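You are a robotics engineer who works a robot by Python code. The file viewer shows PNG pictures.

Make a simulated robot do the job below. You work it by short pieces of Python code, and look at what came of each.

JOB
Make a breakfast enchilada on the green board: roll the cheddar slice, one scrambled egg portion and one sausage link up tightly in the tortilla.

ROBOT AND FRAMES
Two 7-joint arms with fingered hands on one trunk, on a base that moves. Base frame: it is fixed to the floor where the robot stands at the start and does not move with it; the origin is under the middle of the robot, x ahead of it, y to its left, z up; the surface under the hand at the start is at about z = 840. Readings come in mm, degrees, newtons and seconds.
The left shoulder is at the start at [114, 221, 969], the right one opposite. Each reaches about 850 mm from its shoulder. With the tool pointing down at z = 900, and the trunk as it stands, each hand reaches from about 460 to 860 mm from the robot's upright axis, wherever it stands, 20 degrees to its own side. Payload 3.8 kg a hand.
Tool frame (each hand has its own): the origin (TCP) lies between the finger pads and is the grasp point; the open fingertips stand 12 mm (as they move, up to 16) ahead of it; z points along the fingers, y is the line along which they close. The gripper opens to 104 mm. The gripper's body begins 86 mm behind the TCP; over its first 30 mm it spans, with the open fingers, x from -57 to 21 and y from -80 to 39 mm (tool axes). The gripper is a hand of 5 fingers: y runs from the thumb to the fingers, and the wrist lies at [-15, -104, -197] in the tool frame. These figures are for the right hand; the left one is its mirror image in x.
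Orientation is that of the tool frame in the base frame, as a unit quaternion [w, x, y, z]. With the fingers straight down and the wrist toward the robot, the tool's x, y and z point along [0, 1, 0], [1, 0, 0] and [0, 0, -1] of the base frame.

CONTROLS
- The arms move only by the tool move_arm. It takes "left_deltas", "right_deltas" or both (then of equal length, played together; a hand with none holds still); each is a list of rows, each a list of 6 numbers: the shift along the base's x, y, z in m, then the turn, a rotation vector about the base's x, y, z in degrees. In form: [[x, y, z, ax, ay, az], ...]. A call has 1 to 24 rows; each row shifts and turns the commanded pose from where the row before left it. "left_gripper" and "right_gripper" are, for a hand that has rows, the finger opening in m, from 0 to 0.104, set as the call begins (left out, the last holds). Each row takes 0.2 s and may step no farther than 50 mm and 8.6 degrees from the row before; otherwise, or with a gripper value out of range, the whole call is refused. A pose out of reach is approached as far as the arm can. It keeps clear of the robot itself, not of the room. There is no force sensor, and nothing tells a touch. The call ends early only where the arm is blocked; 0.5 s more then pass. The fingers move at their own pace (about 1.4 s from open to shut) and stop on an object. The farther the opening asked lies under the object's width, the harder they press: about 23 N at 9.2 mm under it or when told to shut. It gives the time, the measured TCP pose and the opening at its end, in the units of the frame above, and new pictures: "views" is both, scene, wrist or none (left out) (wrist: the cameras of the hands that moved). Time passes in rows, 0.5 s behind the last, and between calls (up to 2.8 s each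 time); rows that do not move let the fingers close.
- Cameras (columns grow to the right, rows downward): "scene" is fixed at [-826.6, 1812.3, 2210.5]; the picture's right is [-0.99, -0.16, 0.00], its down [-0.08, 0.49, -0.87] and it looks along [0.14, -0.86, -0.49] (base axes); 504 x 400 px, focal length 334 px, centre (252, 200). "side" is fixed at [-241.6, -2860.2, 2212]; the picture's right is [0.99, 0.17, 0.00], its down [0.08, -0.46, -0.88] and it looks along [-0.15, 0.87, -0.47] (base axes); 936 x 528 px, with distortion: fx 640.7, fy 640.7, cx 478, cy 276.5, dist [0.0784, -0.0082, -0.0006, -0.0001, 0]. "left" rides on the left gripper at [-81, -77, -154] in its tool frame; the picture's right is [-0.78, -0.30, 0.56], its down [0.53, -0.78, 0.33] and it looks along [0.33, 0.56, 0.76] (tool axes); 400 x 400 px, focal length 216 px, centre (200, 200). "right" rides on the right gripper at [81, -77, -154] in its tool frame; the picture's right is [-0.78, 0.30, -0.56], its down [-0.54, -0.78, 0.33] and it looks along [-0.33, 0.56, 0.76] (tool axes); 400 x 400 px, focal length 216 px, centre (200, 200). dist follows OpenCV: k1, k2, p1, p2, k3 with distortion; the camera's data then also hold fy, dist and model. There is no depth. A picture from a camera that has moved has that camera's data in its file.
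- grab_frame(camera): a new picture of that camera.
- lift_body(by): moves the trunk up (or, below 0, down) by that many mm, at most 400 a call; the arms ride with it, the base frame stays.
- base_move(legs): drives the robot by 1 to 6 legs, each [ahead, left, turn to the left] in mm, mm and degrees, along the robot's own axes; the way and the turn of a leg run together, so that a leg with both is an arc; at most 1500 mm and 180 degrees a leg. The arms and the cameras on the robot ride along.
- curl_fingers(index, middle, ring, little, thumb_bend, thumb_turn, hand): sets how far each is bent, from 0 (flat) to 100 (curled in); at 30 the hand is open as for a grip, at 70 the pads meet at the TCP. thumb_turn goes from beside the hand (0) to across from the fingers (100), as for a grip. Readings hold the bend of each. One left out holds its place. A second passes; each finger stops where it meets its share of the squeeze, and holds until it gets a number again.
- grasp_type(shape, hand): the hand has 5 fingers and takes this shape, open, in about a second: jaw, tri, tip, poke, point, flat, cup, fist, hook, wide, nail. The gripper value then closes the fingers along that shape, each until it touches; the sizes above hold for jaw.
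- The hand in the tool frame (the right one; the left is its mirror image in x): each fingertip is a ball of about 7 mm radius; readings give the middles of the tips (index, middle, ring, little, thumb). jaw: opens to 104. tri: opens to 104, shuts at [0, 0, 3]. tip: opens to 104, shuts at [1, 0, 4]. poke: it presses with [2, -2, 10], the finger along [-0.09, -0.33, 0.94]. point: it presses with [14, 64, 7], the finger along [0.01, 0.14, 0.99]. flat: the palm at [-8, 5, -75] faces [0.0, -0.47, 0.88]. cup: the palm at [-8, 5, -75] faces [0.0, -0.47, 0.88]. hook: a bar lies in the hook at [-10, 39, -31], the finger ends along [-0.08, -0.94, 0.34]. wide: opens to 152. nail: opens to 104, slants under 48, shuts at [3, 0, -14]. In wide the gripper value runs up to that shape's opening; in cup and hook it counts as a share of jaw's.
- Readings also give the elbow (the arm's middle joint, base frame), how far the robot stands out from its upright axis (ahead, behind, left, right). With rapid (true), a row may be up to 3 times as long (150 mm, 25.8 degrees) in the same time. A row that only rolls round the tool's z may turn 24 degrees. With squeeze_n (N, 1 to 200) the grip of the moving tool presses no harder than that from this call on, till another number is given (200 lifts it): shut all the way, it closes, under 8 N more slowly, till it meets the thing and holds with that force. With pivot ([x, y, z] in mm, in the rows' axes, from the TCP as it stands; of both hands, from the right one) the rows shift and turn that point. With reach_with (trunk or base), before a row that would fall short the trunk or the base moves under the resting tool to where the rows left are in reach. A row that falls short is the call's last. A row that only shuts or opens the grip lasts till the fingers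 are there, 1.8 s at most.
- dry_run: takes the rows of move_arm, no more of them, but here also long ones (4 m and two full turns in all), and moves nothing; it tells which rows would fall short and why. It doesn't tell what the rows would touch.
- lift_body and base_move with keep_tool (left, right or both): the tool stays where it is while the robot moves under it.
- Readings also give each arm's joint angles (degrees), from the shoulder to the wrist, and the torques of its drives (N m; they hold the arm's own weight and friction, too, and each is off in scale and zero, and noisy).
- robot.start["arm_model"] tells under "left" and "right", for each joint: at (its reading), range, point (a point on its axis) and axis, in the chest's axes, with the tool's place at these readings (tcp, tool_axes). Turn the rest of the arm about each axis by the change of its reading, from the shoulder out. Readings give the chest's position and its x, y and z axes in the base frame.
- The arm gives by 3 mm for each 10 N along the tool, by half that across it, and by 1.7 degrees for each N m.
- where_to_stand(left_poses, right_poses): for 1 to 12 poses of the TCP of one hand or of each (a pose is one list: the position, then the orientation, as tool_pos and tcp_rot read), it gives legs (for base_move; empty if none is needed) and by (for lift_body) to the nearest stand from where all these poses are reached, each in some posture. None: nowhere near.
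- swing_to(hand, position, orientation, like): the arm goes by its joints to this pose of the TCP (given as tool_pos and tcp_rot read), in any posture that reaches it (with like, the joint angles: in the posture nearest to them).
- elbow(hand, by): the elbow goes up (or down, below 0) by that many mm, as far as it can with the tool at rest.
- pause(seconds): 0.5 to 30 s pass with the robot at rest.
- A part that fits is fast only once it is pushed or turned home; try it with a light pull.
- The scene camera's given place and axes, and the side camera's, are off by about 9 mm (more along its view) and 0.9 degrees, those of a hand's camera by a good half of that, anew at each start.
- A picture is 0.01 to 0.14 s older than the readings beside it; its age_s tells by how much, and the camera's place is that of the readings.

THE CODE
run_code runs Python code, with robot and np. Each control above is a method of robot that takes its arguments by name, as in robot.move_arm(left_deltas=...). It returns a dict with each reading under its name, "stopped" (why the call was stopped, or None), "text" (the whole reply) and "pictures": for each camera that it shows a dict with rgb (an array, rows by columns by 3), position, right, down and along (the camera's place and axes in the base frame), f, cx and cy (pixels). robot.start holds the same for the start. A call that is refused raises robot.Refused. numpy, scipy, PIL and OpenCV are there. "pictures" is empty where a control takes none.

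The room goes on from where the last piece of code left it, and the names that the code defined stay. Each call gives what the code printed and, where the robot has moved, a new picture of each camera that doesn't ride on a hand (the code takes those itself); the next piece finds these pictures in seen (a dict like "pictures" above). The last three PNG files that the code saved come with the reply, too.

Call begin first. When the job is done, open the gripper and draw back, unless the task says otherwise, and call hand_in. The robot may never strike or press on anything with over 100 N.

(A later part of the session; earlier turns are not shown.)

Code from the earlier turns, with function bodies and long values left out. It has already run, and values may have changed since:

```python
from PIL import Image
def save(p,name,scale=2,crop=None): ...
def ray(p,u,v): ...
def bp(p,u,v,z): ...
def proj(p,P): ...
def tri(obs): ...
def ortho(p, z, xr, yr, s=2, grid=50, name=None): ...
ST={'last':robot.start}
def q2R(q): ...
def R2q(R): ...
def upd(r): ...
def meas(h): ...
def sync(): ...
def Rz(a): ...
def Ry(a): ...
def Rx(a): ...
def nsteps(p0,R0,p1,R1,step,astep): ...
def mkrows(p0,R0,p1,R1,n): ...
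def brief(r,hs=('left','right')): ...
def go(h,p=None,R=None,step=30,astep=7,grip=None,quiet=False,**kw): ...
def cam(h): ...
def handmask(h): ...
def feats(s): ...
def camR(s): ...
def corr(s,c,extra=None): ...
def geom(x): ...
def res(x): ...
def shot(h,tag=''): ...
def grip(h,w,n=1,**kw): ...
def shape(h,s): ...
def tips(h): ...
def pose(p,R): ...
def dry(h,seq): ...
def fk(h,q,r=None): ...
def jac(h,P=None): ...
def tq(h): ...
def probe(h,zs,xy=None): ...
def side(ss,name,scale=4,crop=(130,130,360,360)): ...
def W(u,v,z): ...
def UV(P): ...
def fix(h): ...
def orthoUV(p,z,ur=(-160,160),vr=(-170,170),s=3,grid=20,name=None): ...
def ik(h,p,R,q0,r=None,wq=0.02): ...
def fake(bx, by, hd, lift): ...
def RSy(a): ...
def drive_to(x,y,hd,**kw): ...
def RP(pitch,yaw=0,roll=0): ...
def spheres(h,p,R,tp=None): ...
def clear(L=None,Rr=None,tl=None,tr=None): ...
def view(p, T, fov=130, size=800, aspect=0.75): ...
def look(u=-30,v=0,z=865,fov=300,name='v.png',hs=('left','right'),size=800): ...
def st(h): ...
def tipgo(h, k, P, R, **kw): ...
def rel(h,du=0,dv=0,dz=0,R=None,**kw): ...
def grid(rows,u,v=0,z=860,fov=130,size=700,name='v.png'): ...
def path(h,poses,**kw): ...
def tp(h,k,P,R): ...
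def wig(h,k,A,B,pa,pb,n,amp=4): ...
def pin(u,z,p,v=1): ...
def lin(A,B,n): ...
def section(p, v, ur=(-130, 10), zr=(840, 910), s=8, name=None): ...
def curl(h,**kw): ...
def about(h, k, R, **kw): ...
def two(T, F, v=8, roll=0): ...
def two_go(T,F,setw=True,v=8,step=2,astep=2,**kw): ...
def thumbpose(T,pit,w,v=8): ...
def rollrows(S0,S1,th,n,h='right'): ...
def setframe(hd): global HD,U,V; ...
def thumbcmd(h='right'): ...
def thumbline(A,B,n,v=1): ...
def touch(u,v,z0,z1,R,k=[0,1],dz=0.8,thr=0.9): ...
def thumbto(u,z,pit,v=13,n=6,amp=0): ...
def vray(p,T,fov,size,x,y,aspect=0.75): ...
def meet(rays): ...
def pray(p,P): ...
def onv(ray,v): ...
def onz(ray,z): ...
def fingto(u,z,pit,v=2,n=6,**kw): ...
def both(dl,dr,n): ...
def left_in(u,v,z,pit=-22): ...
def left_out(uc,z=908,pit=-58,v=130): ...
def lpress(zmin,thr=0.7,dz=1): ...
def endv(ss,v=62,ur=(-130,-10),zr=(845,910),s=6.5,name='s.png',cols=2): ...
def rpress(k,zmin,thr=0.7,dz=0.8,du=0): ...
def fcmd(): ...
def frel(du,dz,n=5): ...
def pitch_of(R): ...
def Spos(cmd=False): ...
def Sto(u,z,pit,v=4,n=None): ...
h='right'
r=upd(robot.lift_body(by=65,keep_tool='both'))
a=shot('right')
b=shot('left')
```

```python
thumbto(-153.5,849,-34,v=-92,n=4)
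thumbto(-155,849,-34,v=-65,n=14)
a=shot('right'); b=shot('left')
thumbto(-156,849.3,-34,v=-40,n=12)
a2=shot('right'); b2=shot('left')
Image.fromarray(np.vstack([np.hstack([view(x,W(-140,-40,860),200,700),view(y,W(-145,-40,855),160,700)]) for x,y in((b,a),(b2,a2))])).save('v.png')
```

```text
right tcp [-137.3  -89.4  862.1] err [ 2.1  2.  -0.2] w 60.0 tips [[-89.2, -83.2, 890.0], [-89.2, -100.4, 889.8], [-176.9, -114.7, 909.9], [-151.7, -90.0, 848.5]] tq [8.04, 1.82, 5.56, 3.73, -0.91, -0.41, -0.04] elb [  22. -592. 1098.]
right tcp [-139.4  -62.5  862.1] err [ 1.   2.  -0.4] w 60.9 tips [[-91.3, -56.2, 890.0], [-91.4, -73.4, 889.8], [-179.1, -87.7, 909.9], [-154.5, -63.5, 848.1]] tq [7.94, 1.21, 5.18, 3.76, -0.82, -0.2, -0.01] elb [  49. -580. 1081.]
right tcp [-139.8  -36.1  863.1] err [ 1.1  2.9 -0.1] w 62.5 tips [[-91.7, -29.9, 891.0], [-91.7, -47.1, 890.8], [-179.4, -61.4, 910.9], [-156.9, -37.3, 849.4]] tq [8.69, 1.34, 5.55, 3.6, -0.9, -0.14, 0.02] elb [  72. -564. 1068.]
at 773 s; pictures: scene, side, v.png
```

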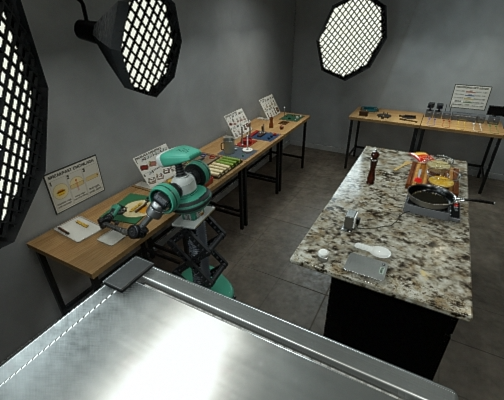

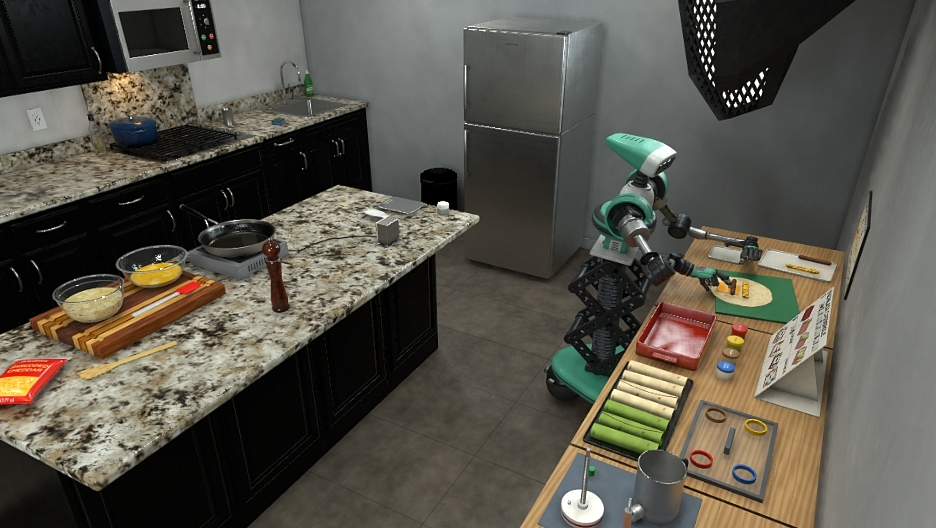

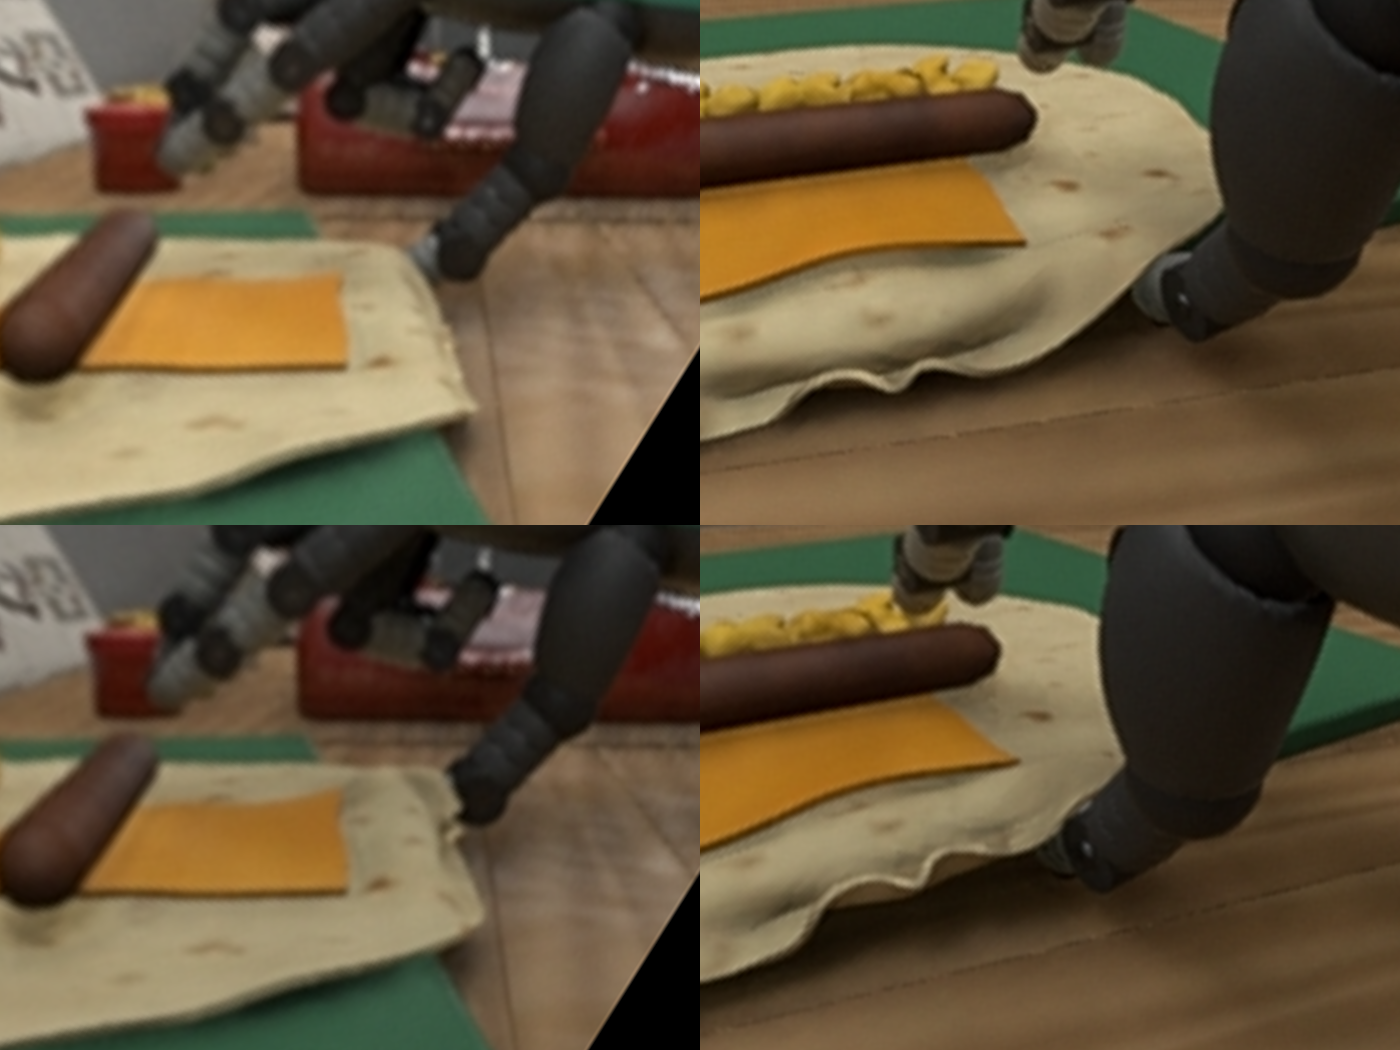

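```python
thumbto(-157,852,-34,v=-18,n=11)
a=shot('right'); b=shot('left')
thumbto(-157,855,-34,v=2,n=10)
a2=shot('right'); b2=shot('left')
Image.fromarray(np.vstack([np.hstack([view(x,W(-140,0,860),160,700),view(y,W(-145,-10,855),160,700)]) for x,y in((b,a),(b2,a2))])).save('v.png')
```

```text
right tcp [-137.3  -14.4  865.6] err [ 2.5  2.5 -0.1] w 64.8 tips [[-89.2, -8.1, 893.5], [-89.2, -25.3, 893.3], [-176.9, -39.6, 913.4], [-157.5, -15.5, 849.4]] tq [9.05, 0.51, 5.82, 4.09, -1.17, -0.36, 0.01] elb [  86. -549. 1056.]
right tcp [-134.9    4.7  872.4] err [1.9 1.7 1.2] w 64.8 tips [[-86.8, 10.9, 900.3], [-86.8, -6.3, 900.1], [-174.5, -20.6, 920.2], [-155.0, 3.5, 856.2]] tq [9.92, 0.35, 5.98, 3.91, -1.03, -0.39, -0.05] elb [ 102. -535. 1055.]
at 778 s; pictures: scene, side, v.png
```

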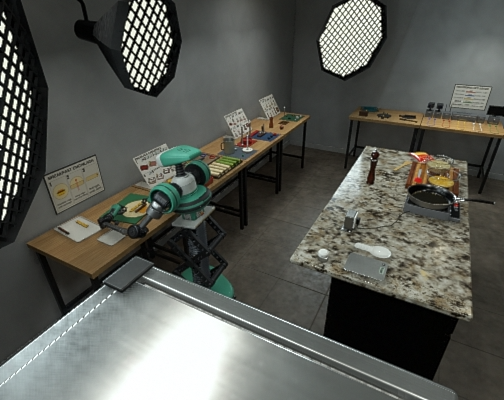

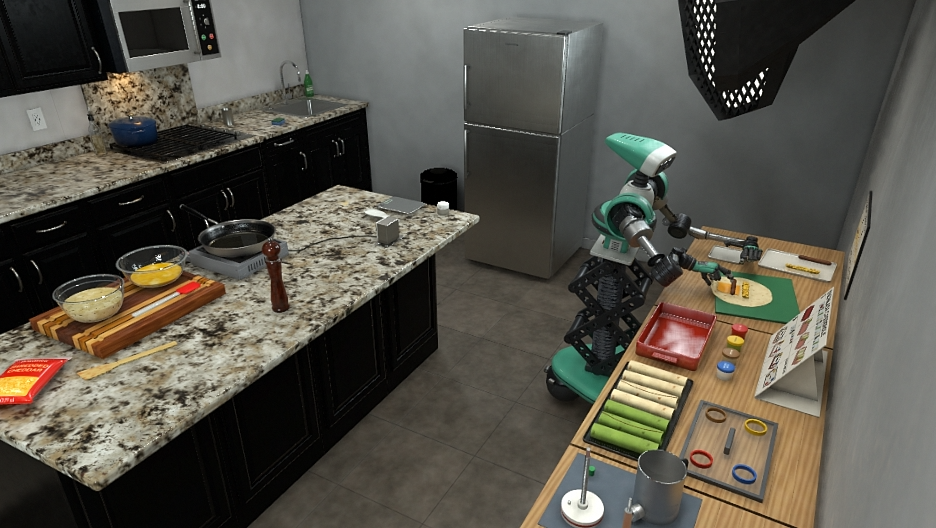

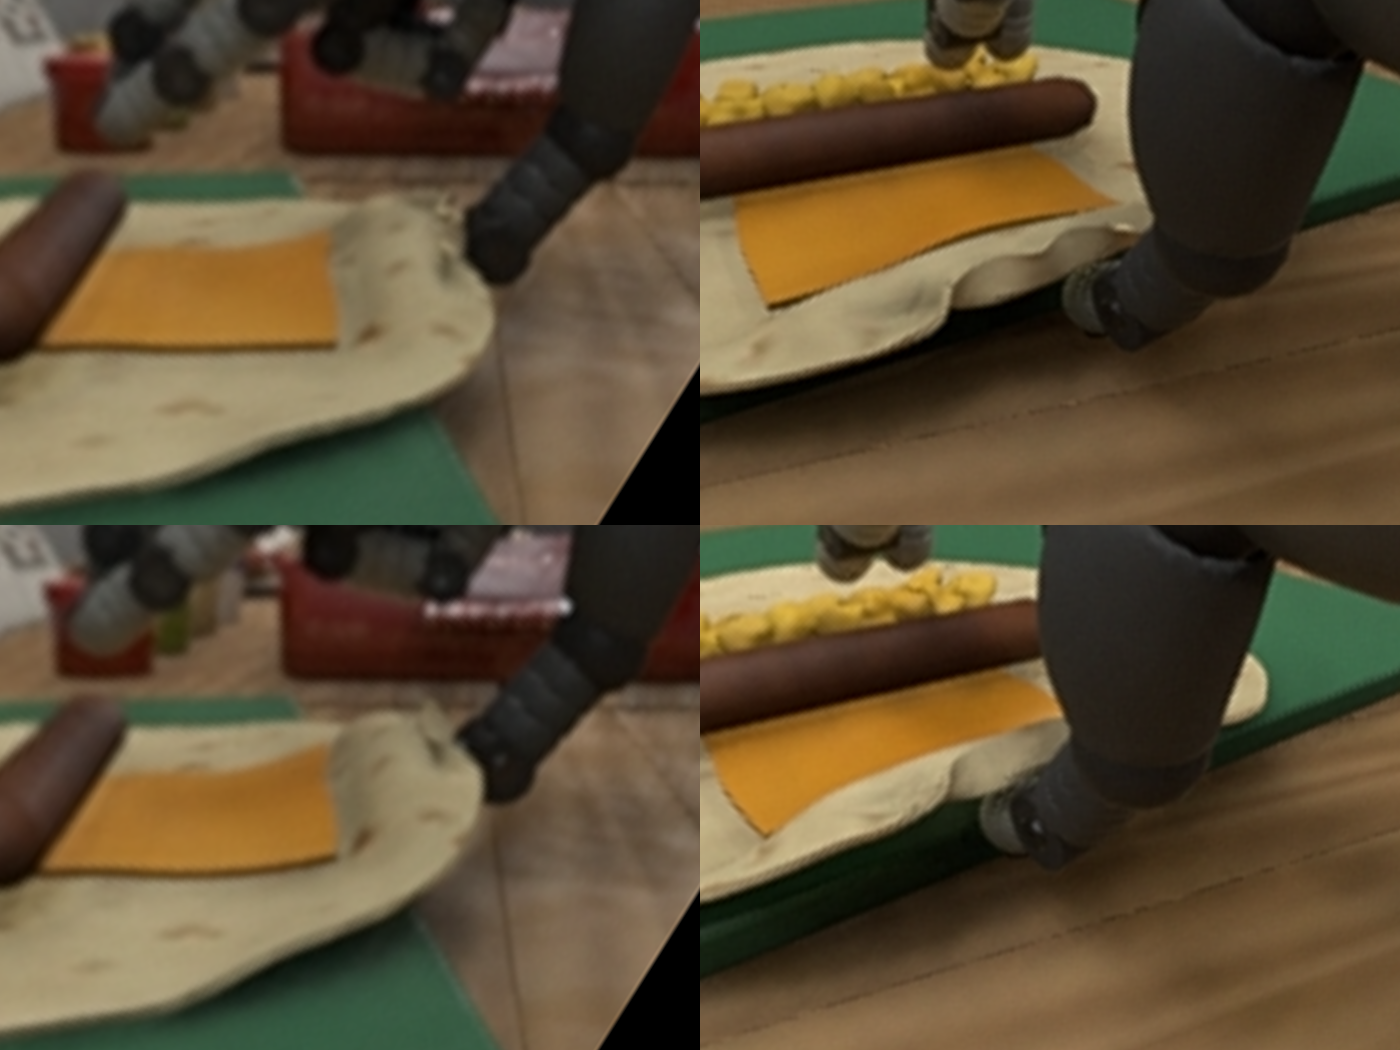

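```python
thumbto(-156,860,-34,v=3,n=3)
thumbto(-150,863.5,-34,v=3,n=4)
b=shot('left'); a=shot('right')
thumbto(-141,866,-34,v=3,n=5)
a2=shot('right'); b2=shot('left')
Image.fromarray(np.vstack([np.hstack([view(x,W(-125,0,865),160,700),view(y,W(-135,0,860),160,700)]) for x,y in((b,a),(b2,a2))])).save('v.png')
```

```text
right tcp [-134.2    6.4  876.9] err [1.6 2.4 0.7] w 64.8 tips [[-86.1, 12.7, 904.8], [-86.1, -4.5, 904.6], [-173.8, -18.9, 924.7], [-154.4, 5.3, 860.7]] tq [10.14, 0.84, 6.44, 4.22, -1.03, -0.33, -0.04] elb [ 103. -536. 1056.]
right tcp [-129.     7.8  880.5] err [0.8 3.8 0.8] w 64.8 tips [[-80.8, 14.2, 908.2], [-80.8, -3.0, 908.1], [-168.4, -17.5, 928.5], [-149.2, 6.7, 864.4]] tq [10.25, 0.2, 6.16, 3.61, -1.12, -0.21, 0.0] elb [ 105. -534. 1060.]
right tcp [-117.     5.5  883.8] err [3.8 1.5 1.6] w 64.8 tips [[-68.9, 11.9, 911.6], [-68.8, -5.3, 911.4], [-156.5, -19.9, 931.7], [-137.2, 4.3, 867.6]] tq [10.25, 0.72, 6.5, 3.33, -1.21, -0.18, 0.0] elb [ 109. -535. 1061.]
at 782 s; pictures: scene, side, v.png
```

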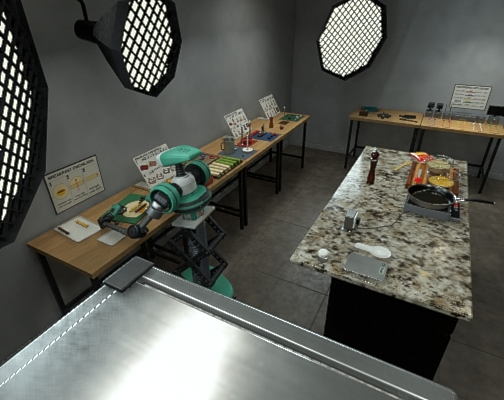

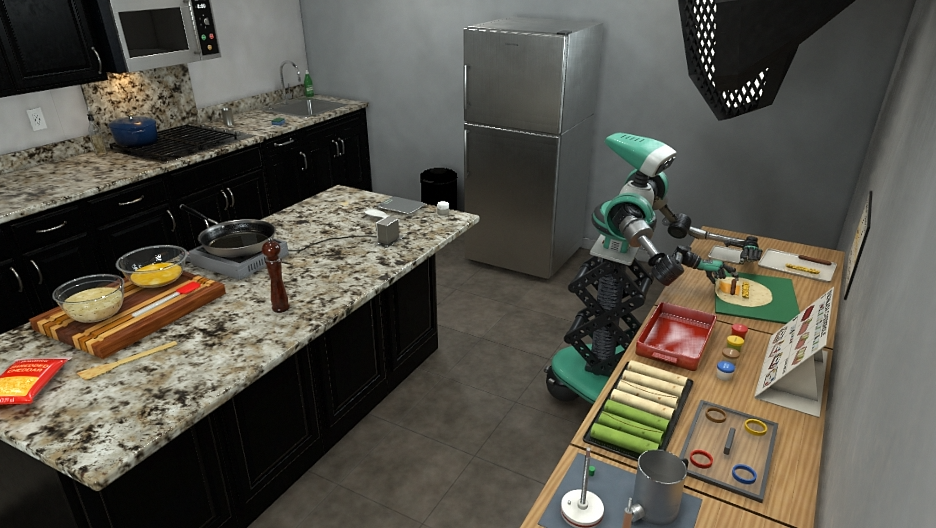

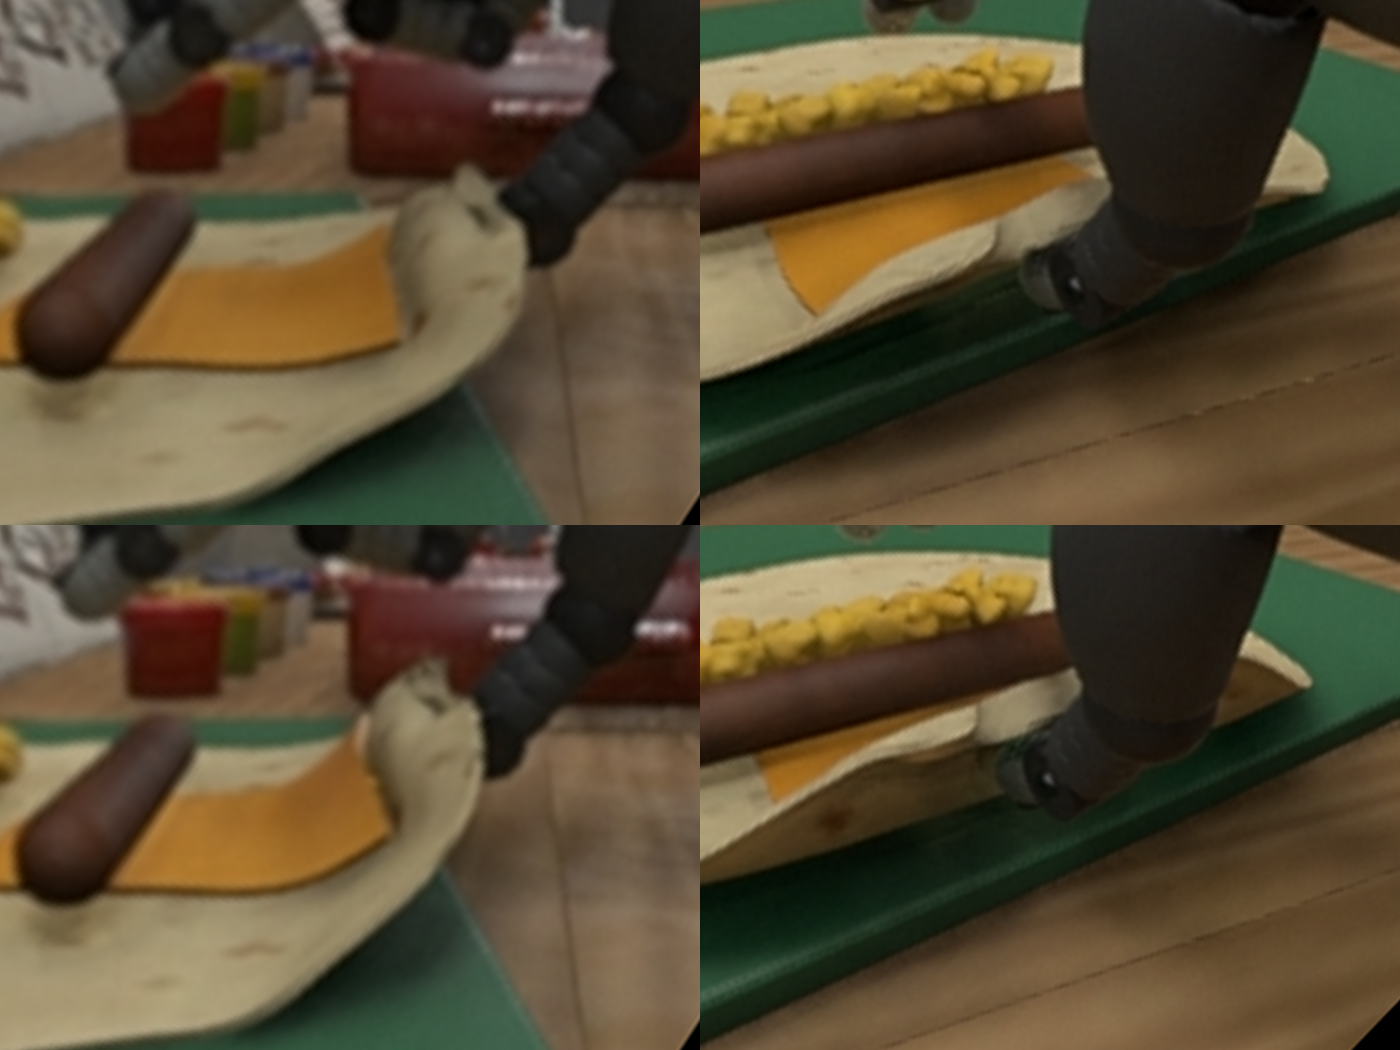

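```python
go('left',W(-5,132,908),RP(-58,-90),step=10,quiet=True)
thumbto(-131,870,-34,v=3,n=5)
thumbto(-120,874,-34,v=3,n=6)
b=shot('left'); a=shot('right')
thumbto(-108,878,-34,v=3,n=6)
a2=shot('right'); b2=shot('left')
Image.fromarray(np.vstack([np.hstack([view(x,W(-90,0,875),160,700),view(y,W(-100,0,870),200,700)]) for x,y in((b,a),(b2,a2))])).save('v.png')
```

```text
right tcp [-108.7    6.2  887.5] err [2.1 2.2 1.3] w 64.8 tips [[-60.6, 12.6, 915.3], [-60.5, -4.6, 915.1], [-148.2, -19.2, 935.4], [-128.9, 5.0, 871.3]] tq [11.11, 0.89, 6.79, 3.28, -1.1, -0.2, 0.01] elb [ 112. -537. 1063.]
right tcp [-98.3   8.  890.9] err [1.5 4.  0.7] w 64.8 tips [[-50.2, 14.4, 918.7], [-50.2, -2.8, 918.5], [-137.8, -17.4, 938.8], [-118.5, 6.8, 874.7]] tq [11.33, 0.1, 6.9, 2.98, -1.07, -0.18, -0.02] elb [ 113. -533. 1069.]
right tcp [-84.8   7.1 896.1] err [3.  3.1 1.9] w 64.8 tips [[-36.7, 13.5, 923.9], [-36.7, -3.7, 923.7], [-124.3, -18.3, 944.0], [-105.0, 6.0, 879.9]] tq [11.74, 0.63, 6.96, 2.89, -1.08, -0.18, -0.02] elb [ 116. -536. 1070.]
at 790 s; pictures: scene, side, v.png
```

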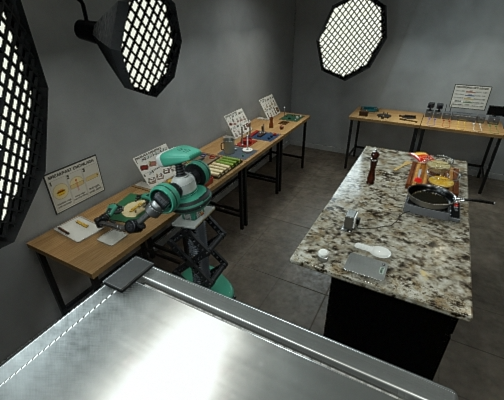

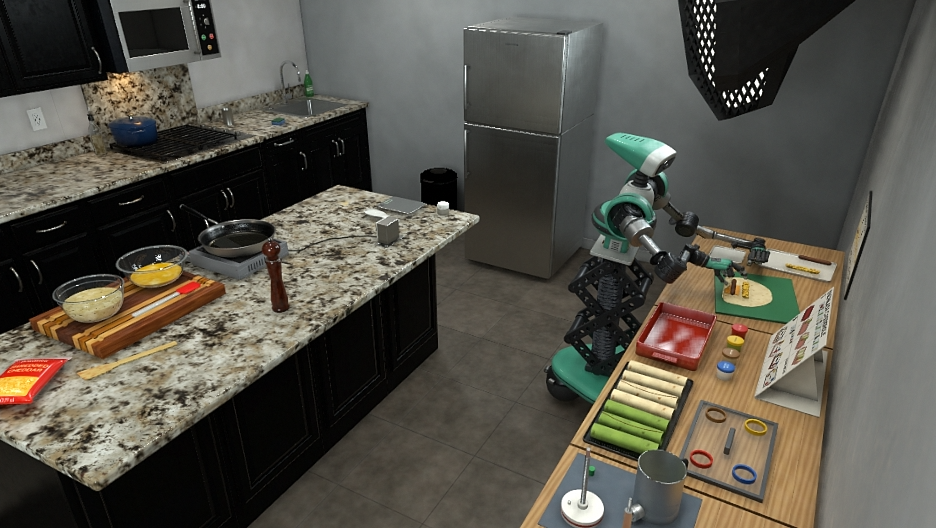

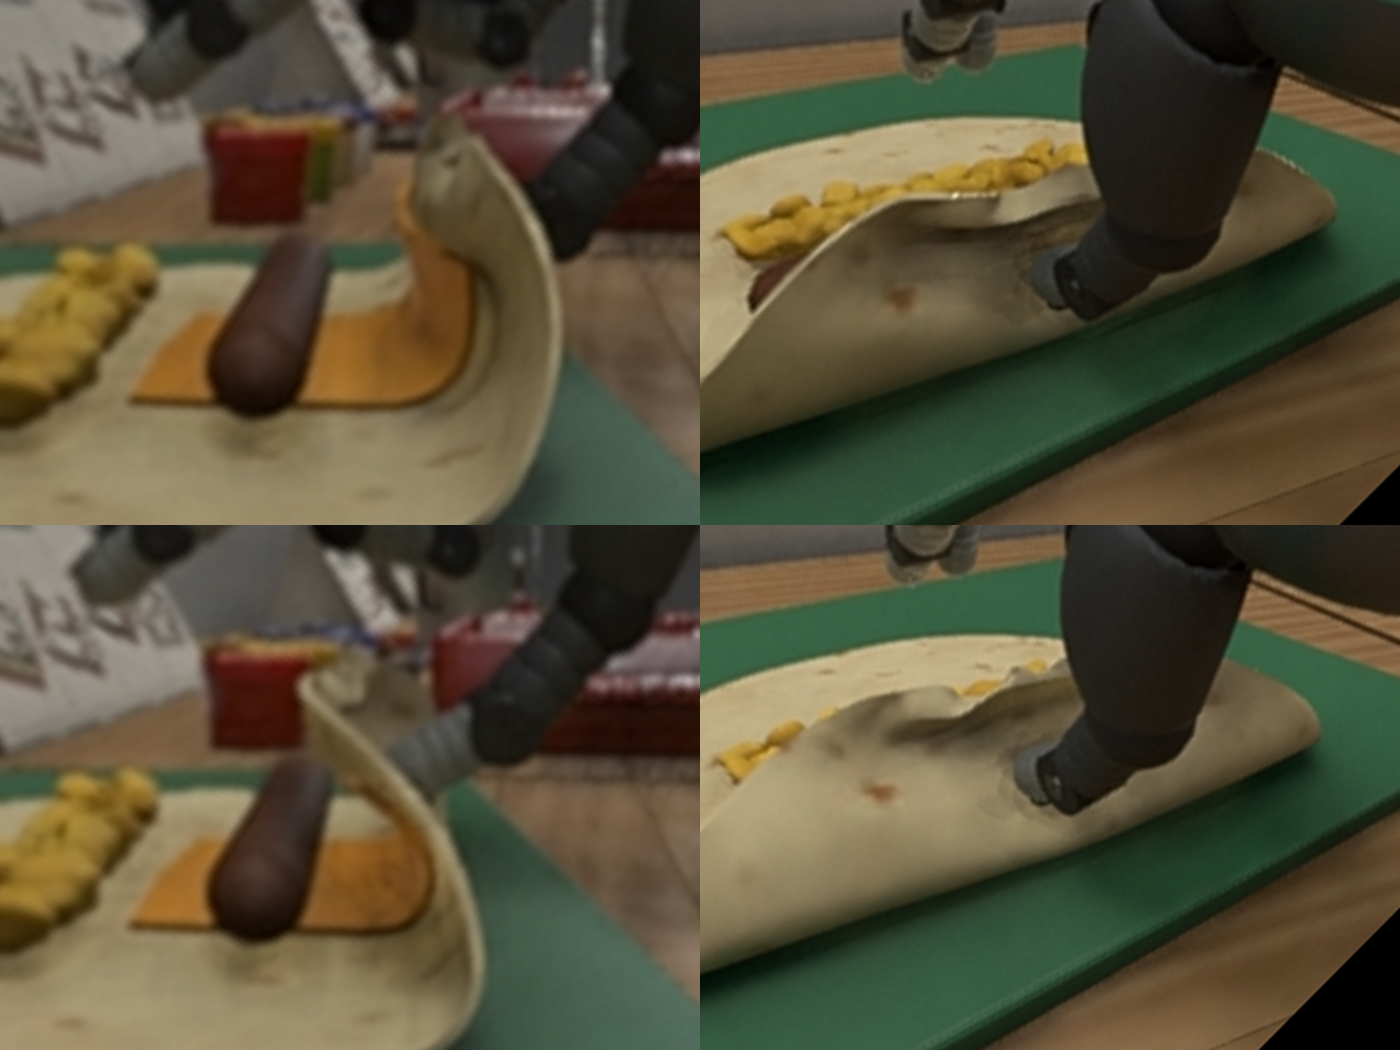

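```python
thumbto(-97,882,-34,v=2,n=6)
thumbto(-86,886,-34,v=2,n=6)
b=shot('left'); a=shot('right')
thumbto(-74,888,-34,v=2,n=6)
a2=shot('right'); b2=shot('left')
Image.fromarray(np.vstack([np.hstack([view(x,W(-70,0,875),160,700),view(y,W(-70,0,875),200,700)]) for x,y in((b,a),(b2,a2))])).save('v.png')
```

```text
right tcp [-73.9   5.8 900.1] err [2.9 2.8 1.9] w 64.8 tips [[-25.7, 12.1, 927.9], [-25.7, -5.1, 927.7], [-113.4, -19.6, 948.0], [-94.1, 4.7, 883.9]] tq [11.78, 0.92, 7.22, 2.87, -1.05, -0.13, -0.05] elb [ 119. -535. 1074.]
right tcp [-62.9   5.8 902.3] err [2.9 2.8 0.1] w 64.8 tips [[-14.7, 12.1, 930.1], [-14.7, -5.1, 929.9], [-102.4, -19.6, 950.2], [-83.1, 4.7, 886.1]] tq [12.25, 0.64, 7.19, 3.04, -1.06, -0.13, 0.0] elb [ 121. -534. 1080.]
right tcp [-52.8   6.6 905.5] err [0.9 3.6 1.3] w 64.8 tips [[-4.8, 13.0, 933.5], [-4.8, -4.2, 933.3], [-92.5, -18.8, 953.3], [-73.0, 5.5, 889.3]] tq [11.59, -0.14, 7.43, 2.55, -1.15, -0.13, 0.07] elb [ 124. -533. 1080.]
at 795 s; pictures: scene, side, v.png
```

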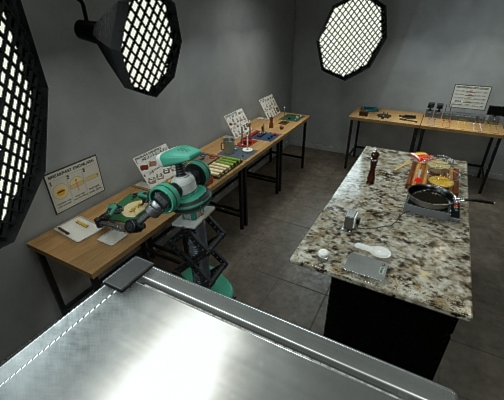

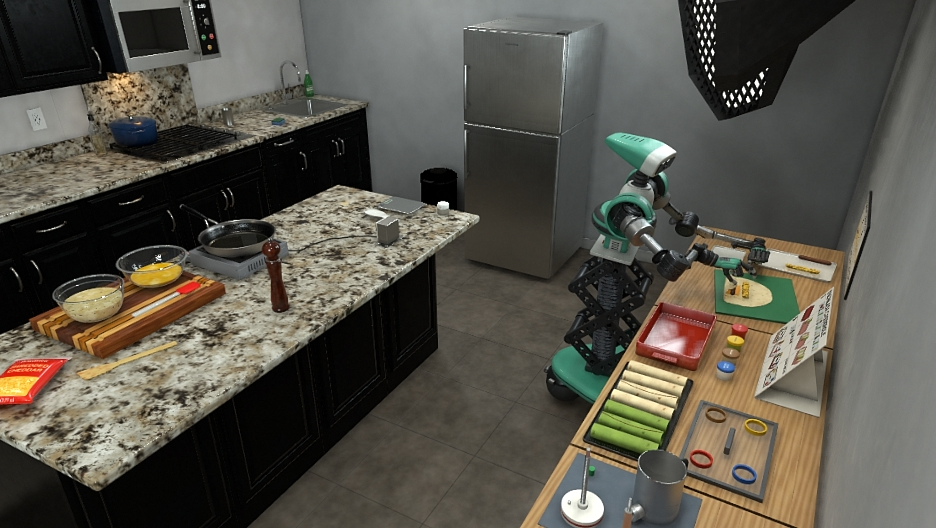

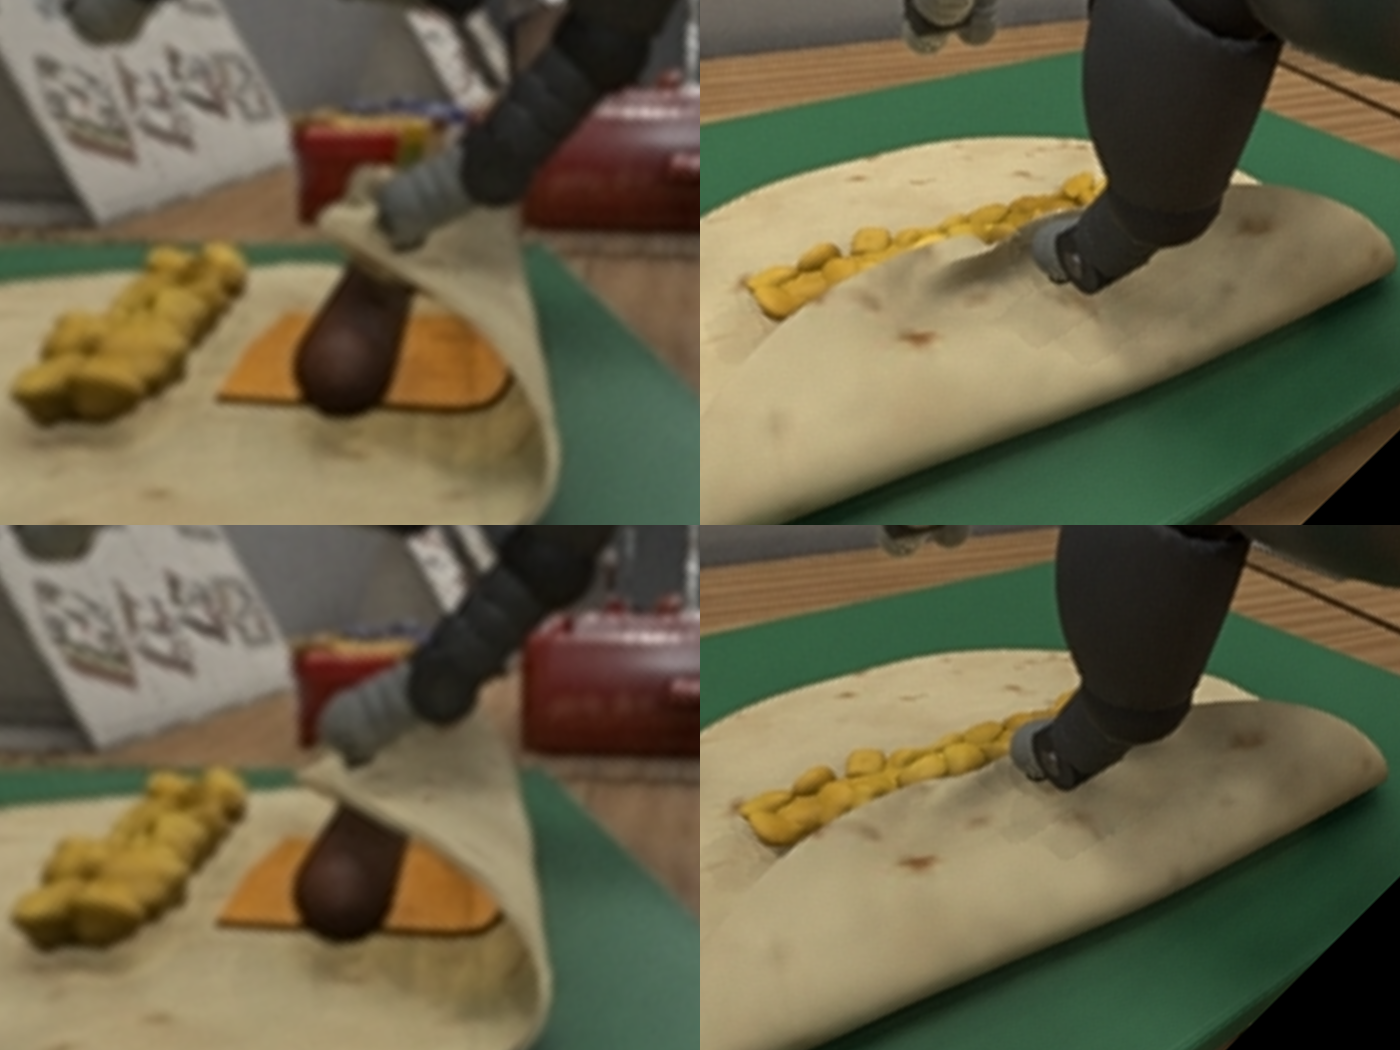

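```python
rel(h,du=-1,dz=-3,step=1.5,quiet=True); st(h)
rpress(4,880.5,thr=0.6)
a2=shot('right'); b2=shot('left')
Image.fromarray(np.vstack([np.hstack([view(x,W(-70,0,875),160,700),view(y,W(-70,0,875),200,700)]) for x,y in((b2,a2),)])).save('v.png'); st(h)
```

```text
right tcp [-52.4   5.6 902.9] err [2.4 2.6 1.7] w 64.8 tips [[-4.4, 12.0, 930.9], [-4.4, -5.2, 930.7], [-92.1, -19.8, 950.7], [-72.6, 4.4, 886.7]] tq [11.87, -0.12, 7.13, 2.88, -1.08, -0.19, 0.01] elb [ 126. -532. 1077.]
[([-70.9, 886.3], 0.18, 2.1), ([-70.5, 885.4], 0.54, 1.1), ([-70.6, 885.1], 0.85, 1.7)]
right tcp [-52.6   5.9 900.5] err [2.2 2.9 1.7] w 63.1 tips [[-4.5, 12.3, 928.5], [-4.5, -4.9, 928.3], [-92.2, -19.6, 948.3], [-70.6, 3.9, 885.1]] tq [10.89, 0.78, 6.4, 2.78, -0.69, -0.17, -0.01] elb [ 125. -532. 1076.]
at 798 s; pictures: scene, side, v.png
```

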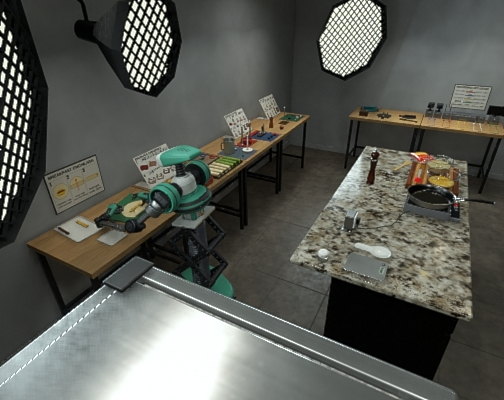

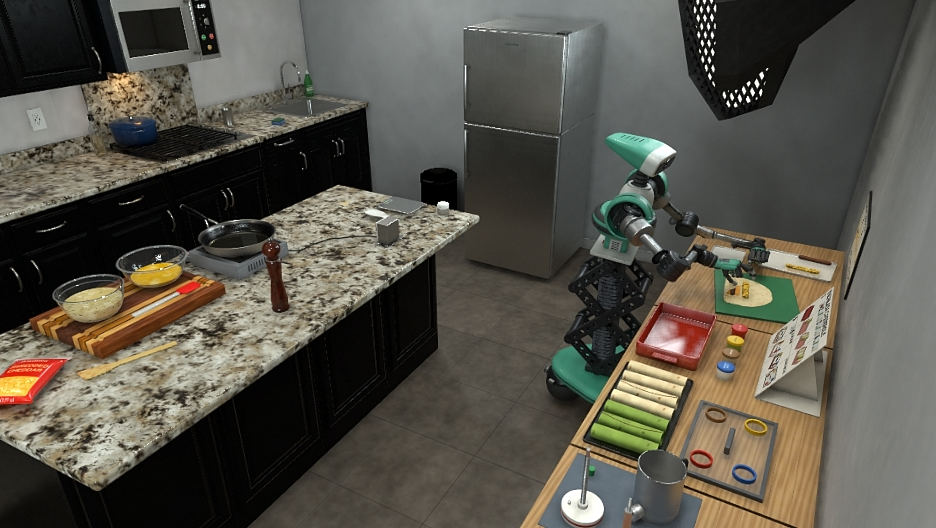

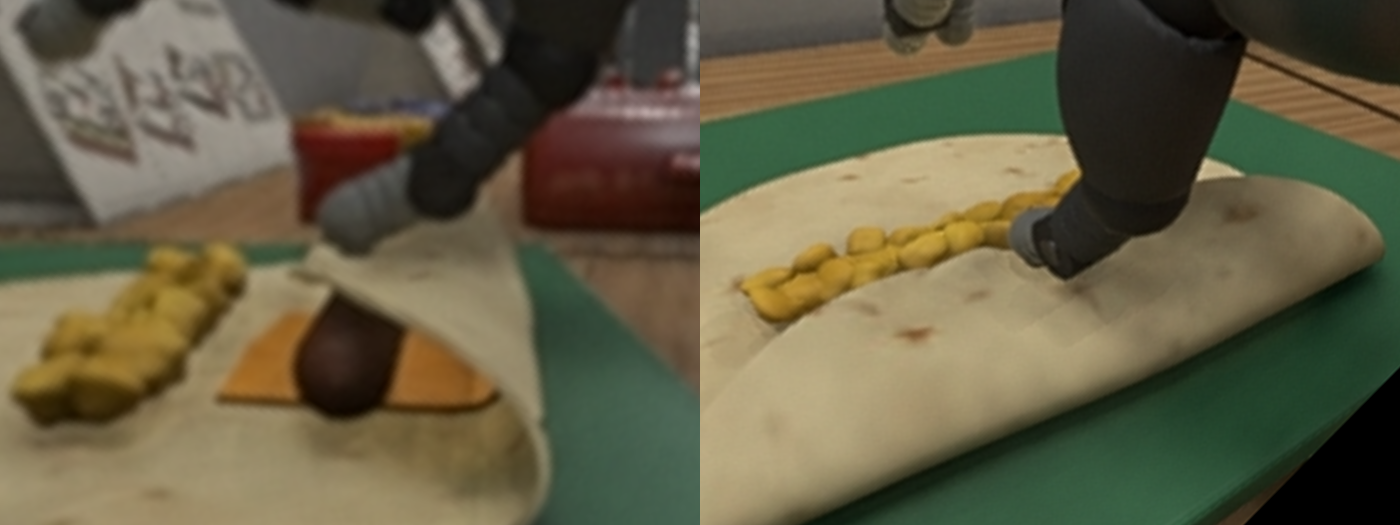

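```python
thumbto(-76,886,-34,v=2,n=3)
thumbto(-90,884,-34,v=2,n=5)
b=shot('left'); a=shot('right')
thumbto(-106,879,-34,v=2,n=6)
a2=shot('right'); b2=shot('left')
Image.fromarray(np.vstack([np.hstack([view(x,W(-85,0,875),160,700),view(y,W(-85,0,875),200,700)]) for x,y in((b,a),(b2,a2))])).save('v.png')
```

```text
right tcp [-55.6   5.3 902.1] err [2.3 1.5 0.7] w 64.3 tips [[-7.5, 11.6, 929.9], [-7.5, -5.6, 929.7], [-95.1, -20.1, 950.0], [-74.3, 3.7, 886.0]] tq [12.38, -0.33, 7.19, 2.73, -1.09, -0.29, -0.01] elb [ 123. -533. 1079.]
right tcp [-68.7   5.4 902.1] err [2.6 1.9 2. ] w 64.7 tips [[-20.6, 11.6, 930.1], [-20.6, -5.6, 929.9], [-108.4, -20.0, 949.9], [-87.8, 4.0, 886.8]] tq [11.26, 0.5, 7.23, 3.15, -1.11, -0.19, 0.04] elb [ 120. -533. 1075.]
right tcp [-83.9   7.9 896.6] err [3.  4.6 2.4] w 64.7 tips [[-35.8, 14.2, 924.6], [-35.8, -3.0, 924.4], [-123.5, -17.4, 944.4], [-103.0, 6.6, 881.3]] tq [11.38, 0.69, 7.29, 3.5, -0.99, -0.33, -0.05] elb [ 113. -538. 1071.]
at 802 s; pictures: scene, side, v.png
```

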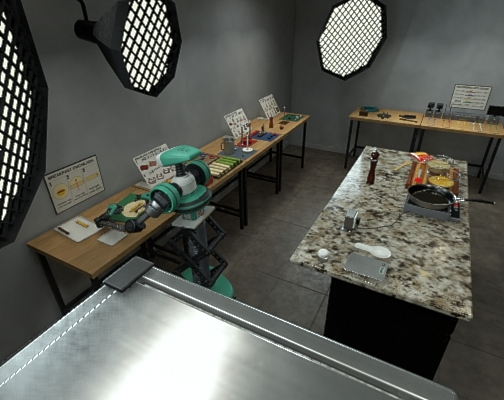

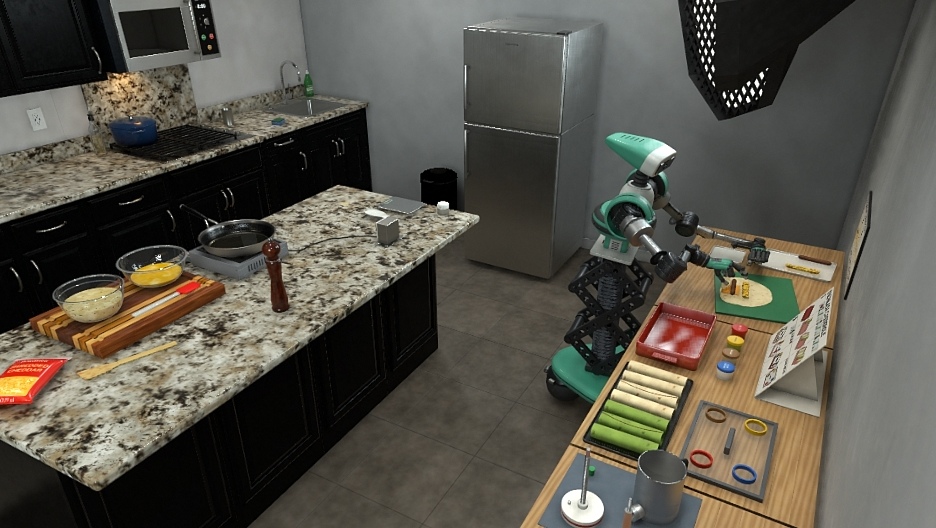

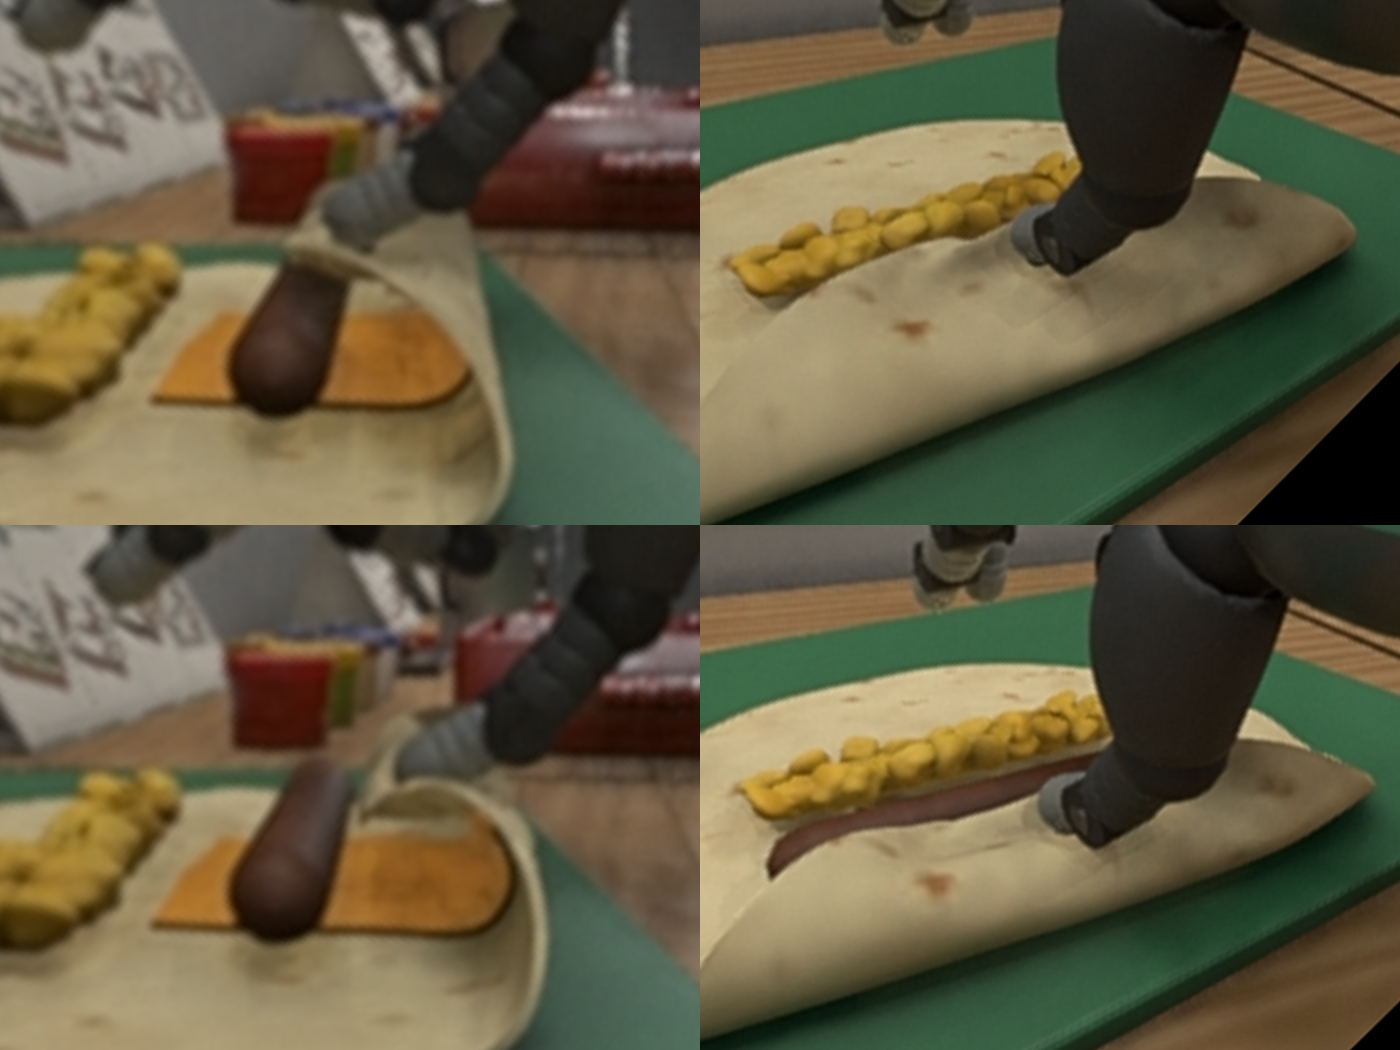

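```python
thumbto(-121,878,-34,v=1,n=6)
b=shot('left'); a=shot('right')
thumbto(-135,870,-34,v=1,n=6)
a2=shot('right'); b2=shot('left')
Image.fromarray(np.vstack([np.hstack([view(x,W(-100,0,875),160,700),view(y,W(-100,0,875),200,700)]) for x,y in((b,a),(b2,a2))])).save('v.png')
```

```text
right tcp [-99.    7.  893.1] err [ 2.9  4.7 -0.1] w 64.8 tips [[-50.9, 13.3, 921.1], [-50.9, -3.9, 920.9], [-138.6, -18.3, 940.9], [-118.1, 5.7, 877.8]] tq [10.45, 0.89, 6.35, 3.49, -1.15, -0.18, 0.01] elb [ 114. -537. 1067.]
right tcp [-113.4    7.3  886.9] err [2.5 5.  1.7] w 64.8 tips [[-65.3, 13.5, 914.9], [-65.4, -3.7, 914.7], [-153.2, -17.9, 934.7], [-132.5, 5.9, 871.6]] tq [10.83, -0.01, 6.85, 3.42, -1.01, -0.17, -0.04] elb [ 111. -535. 1067.]
at 806 s; pictures: scene, side, v.png
```

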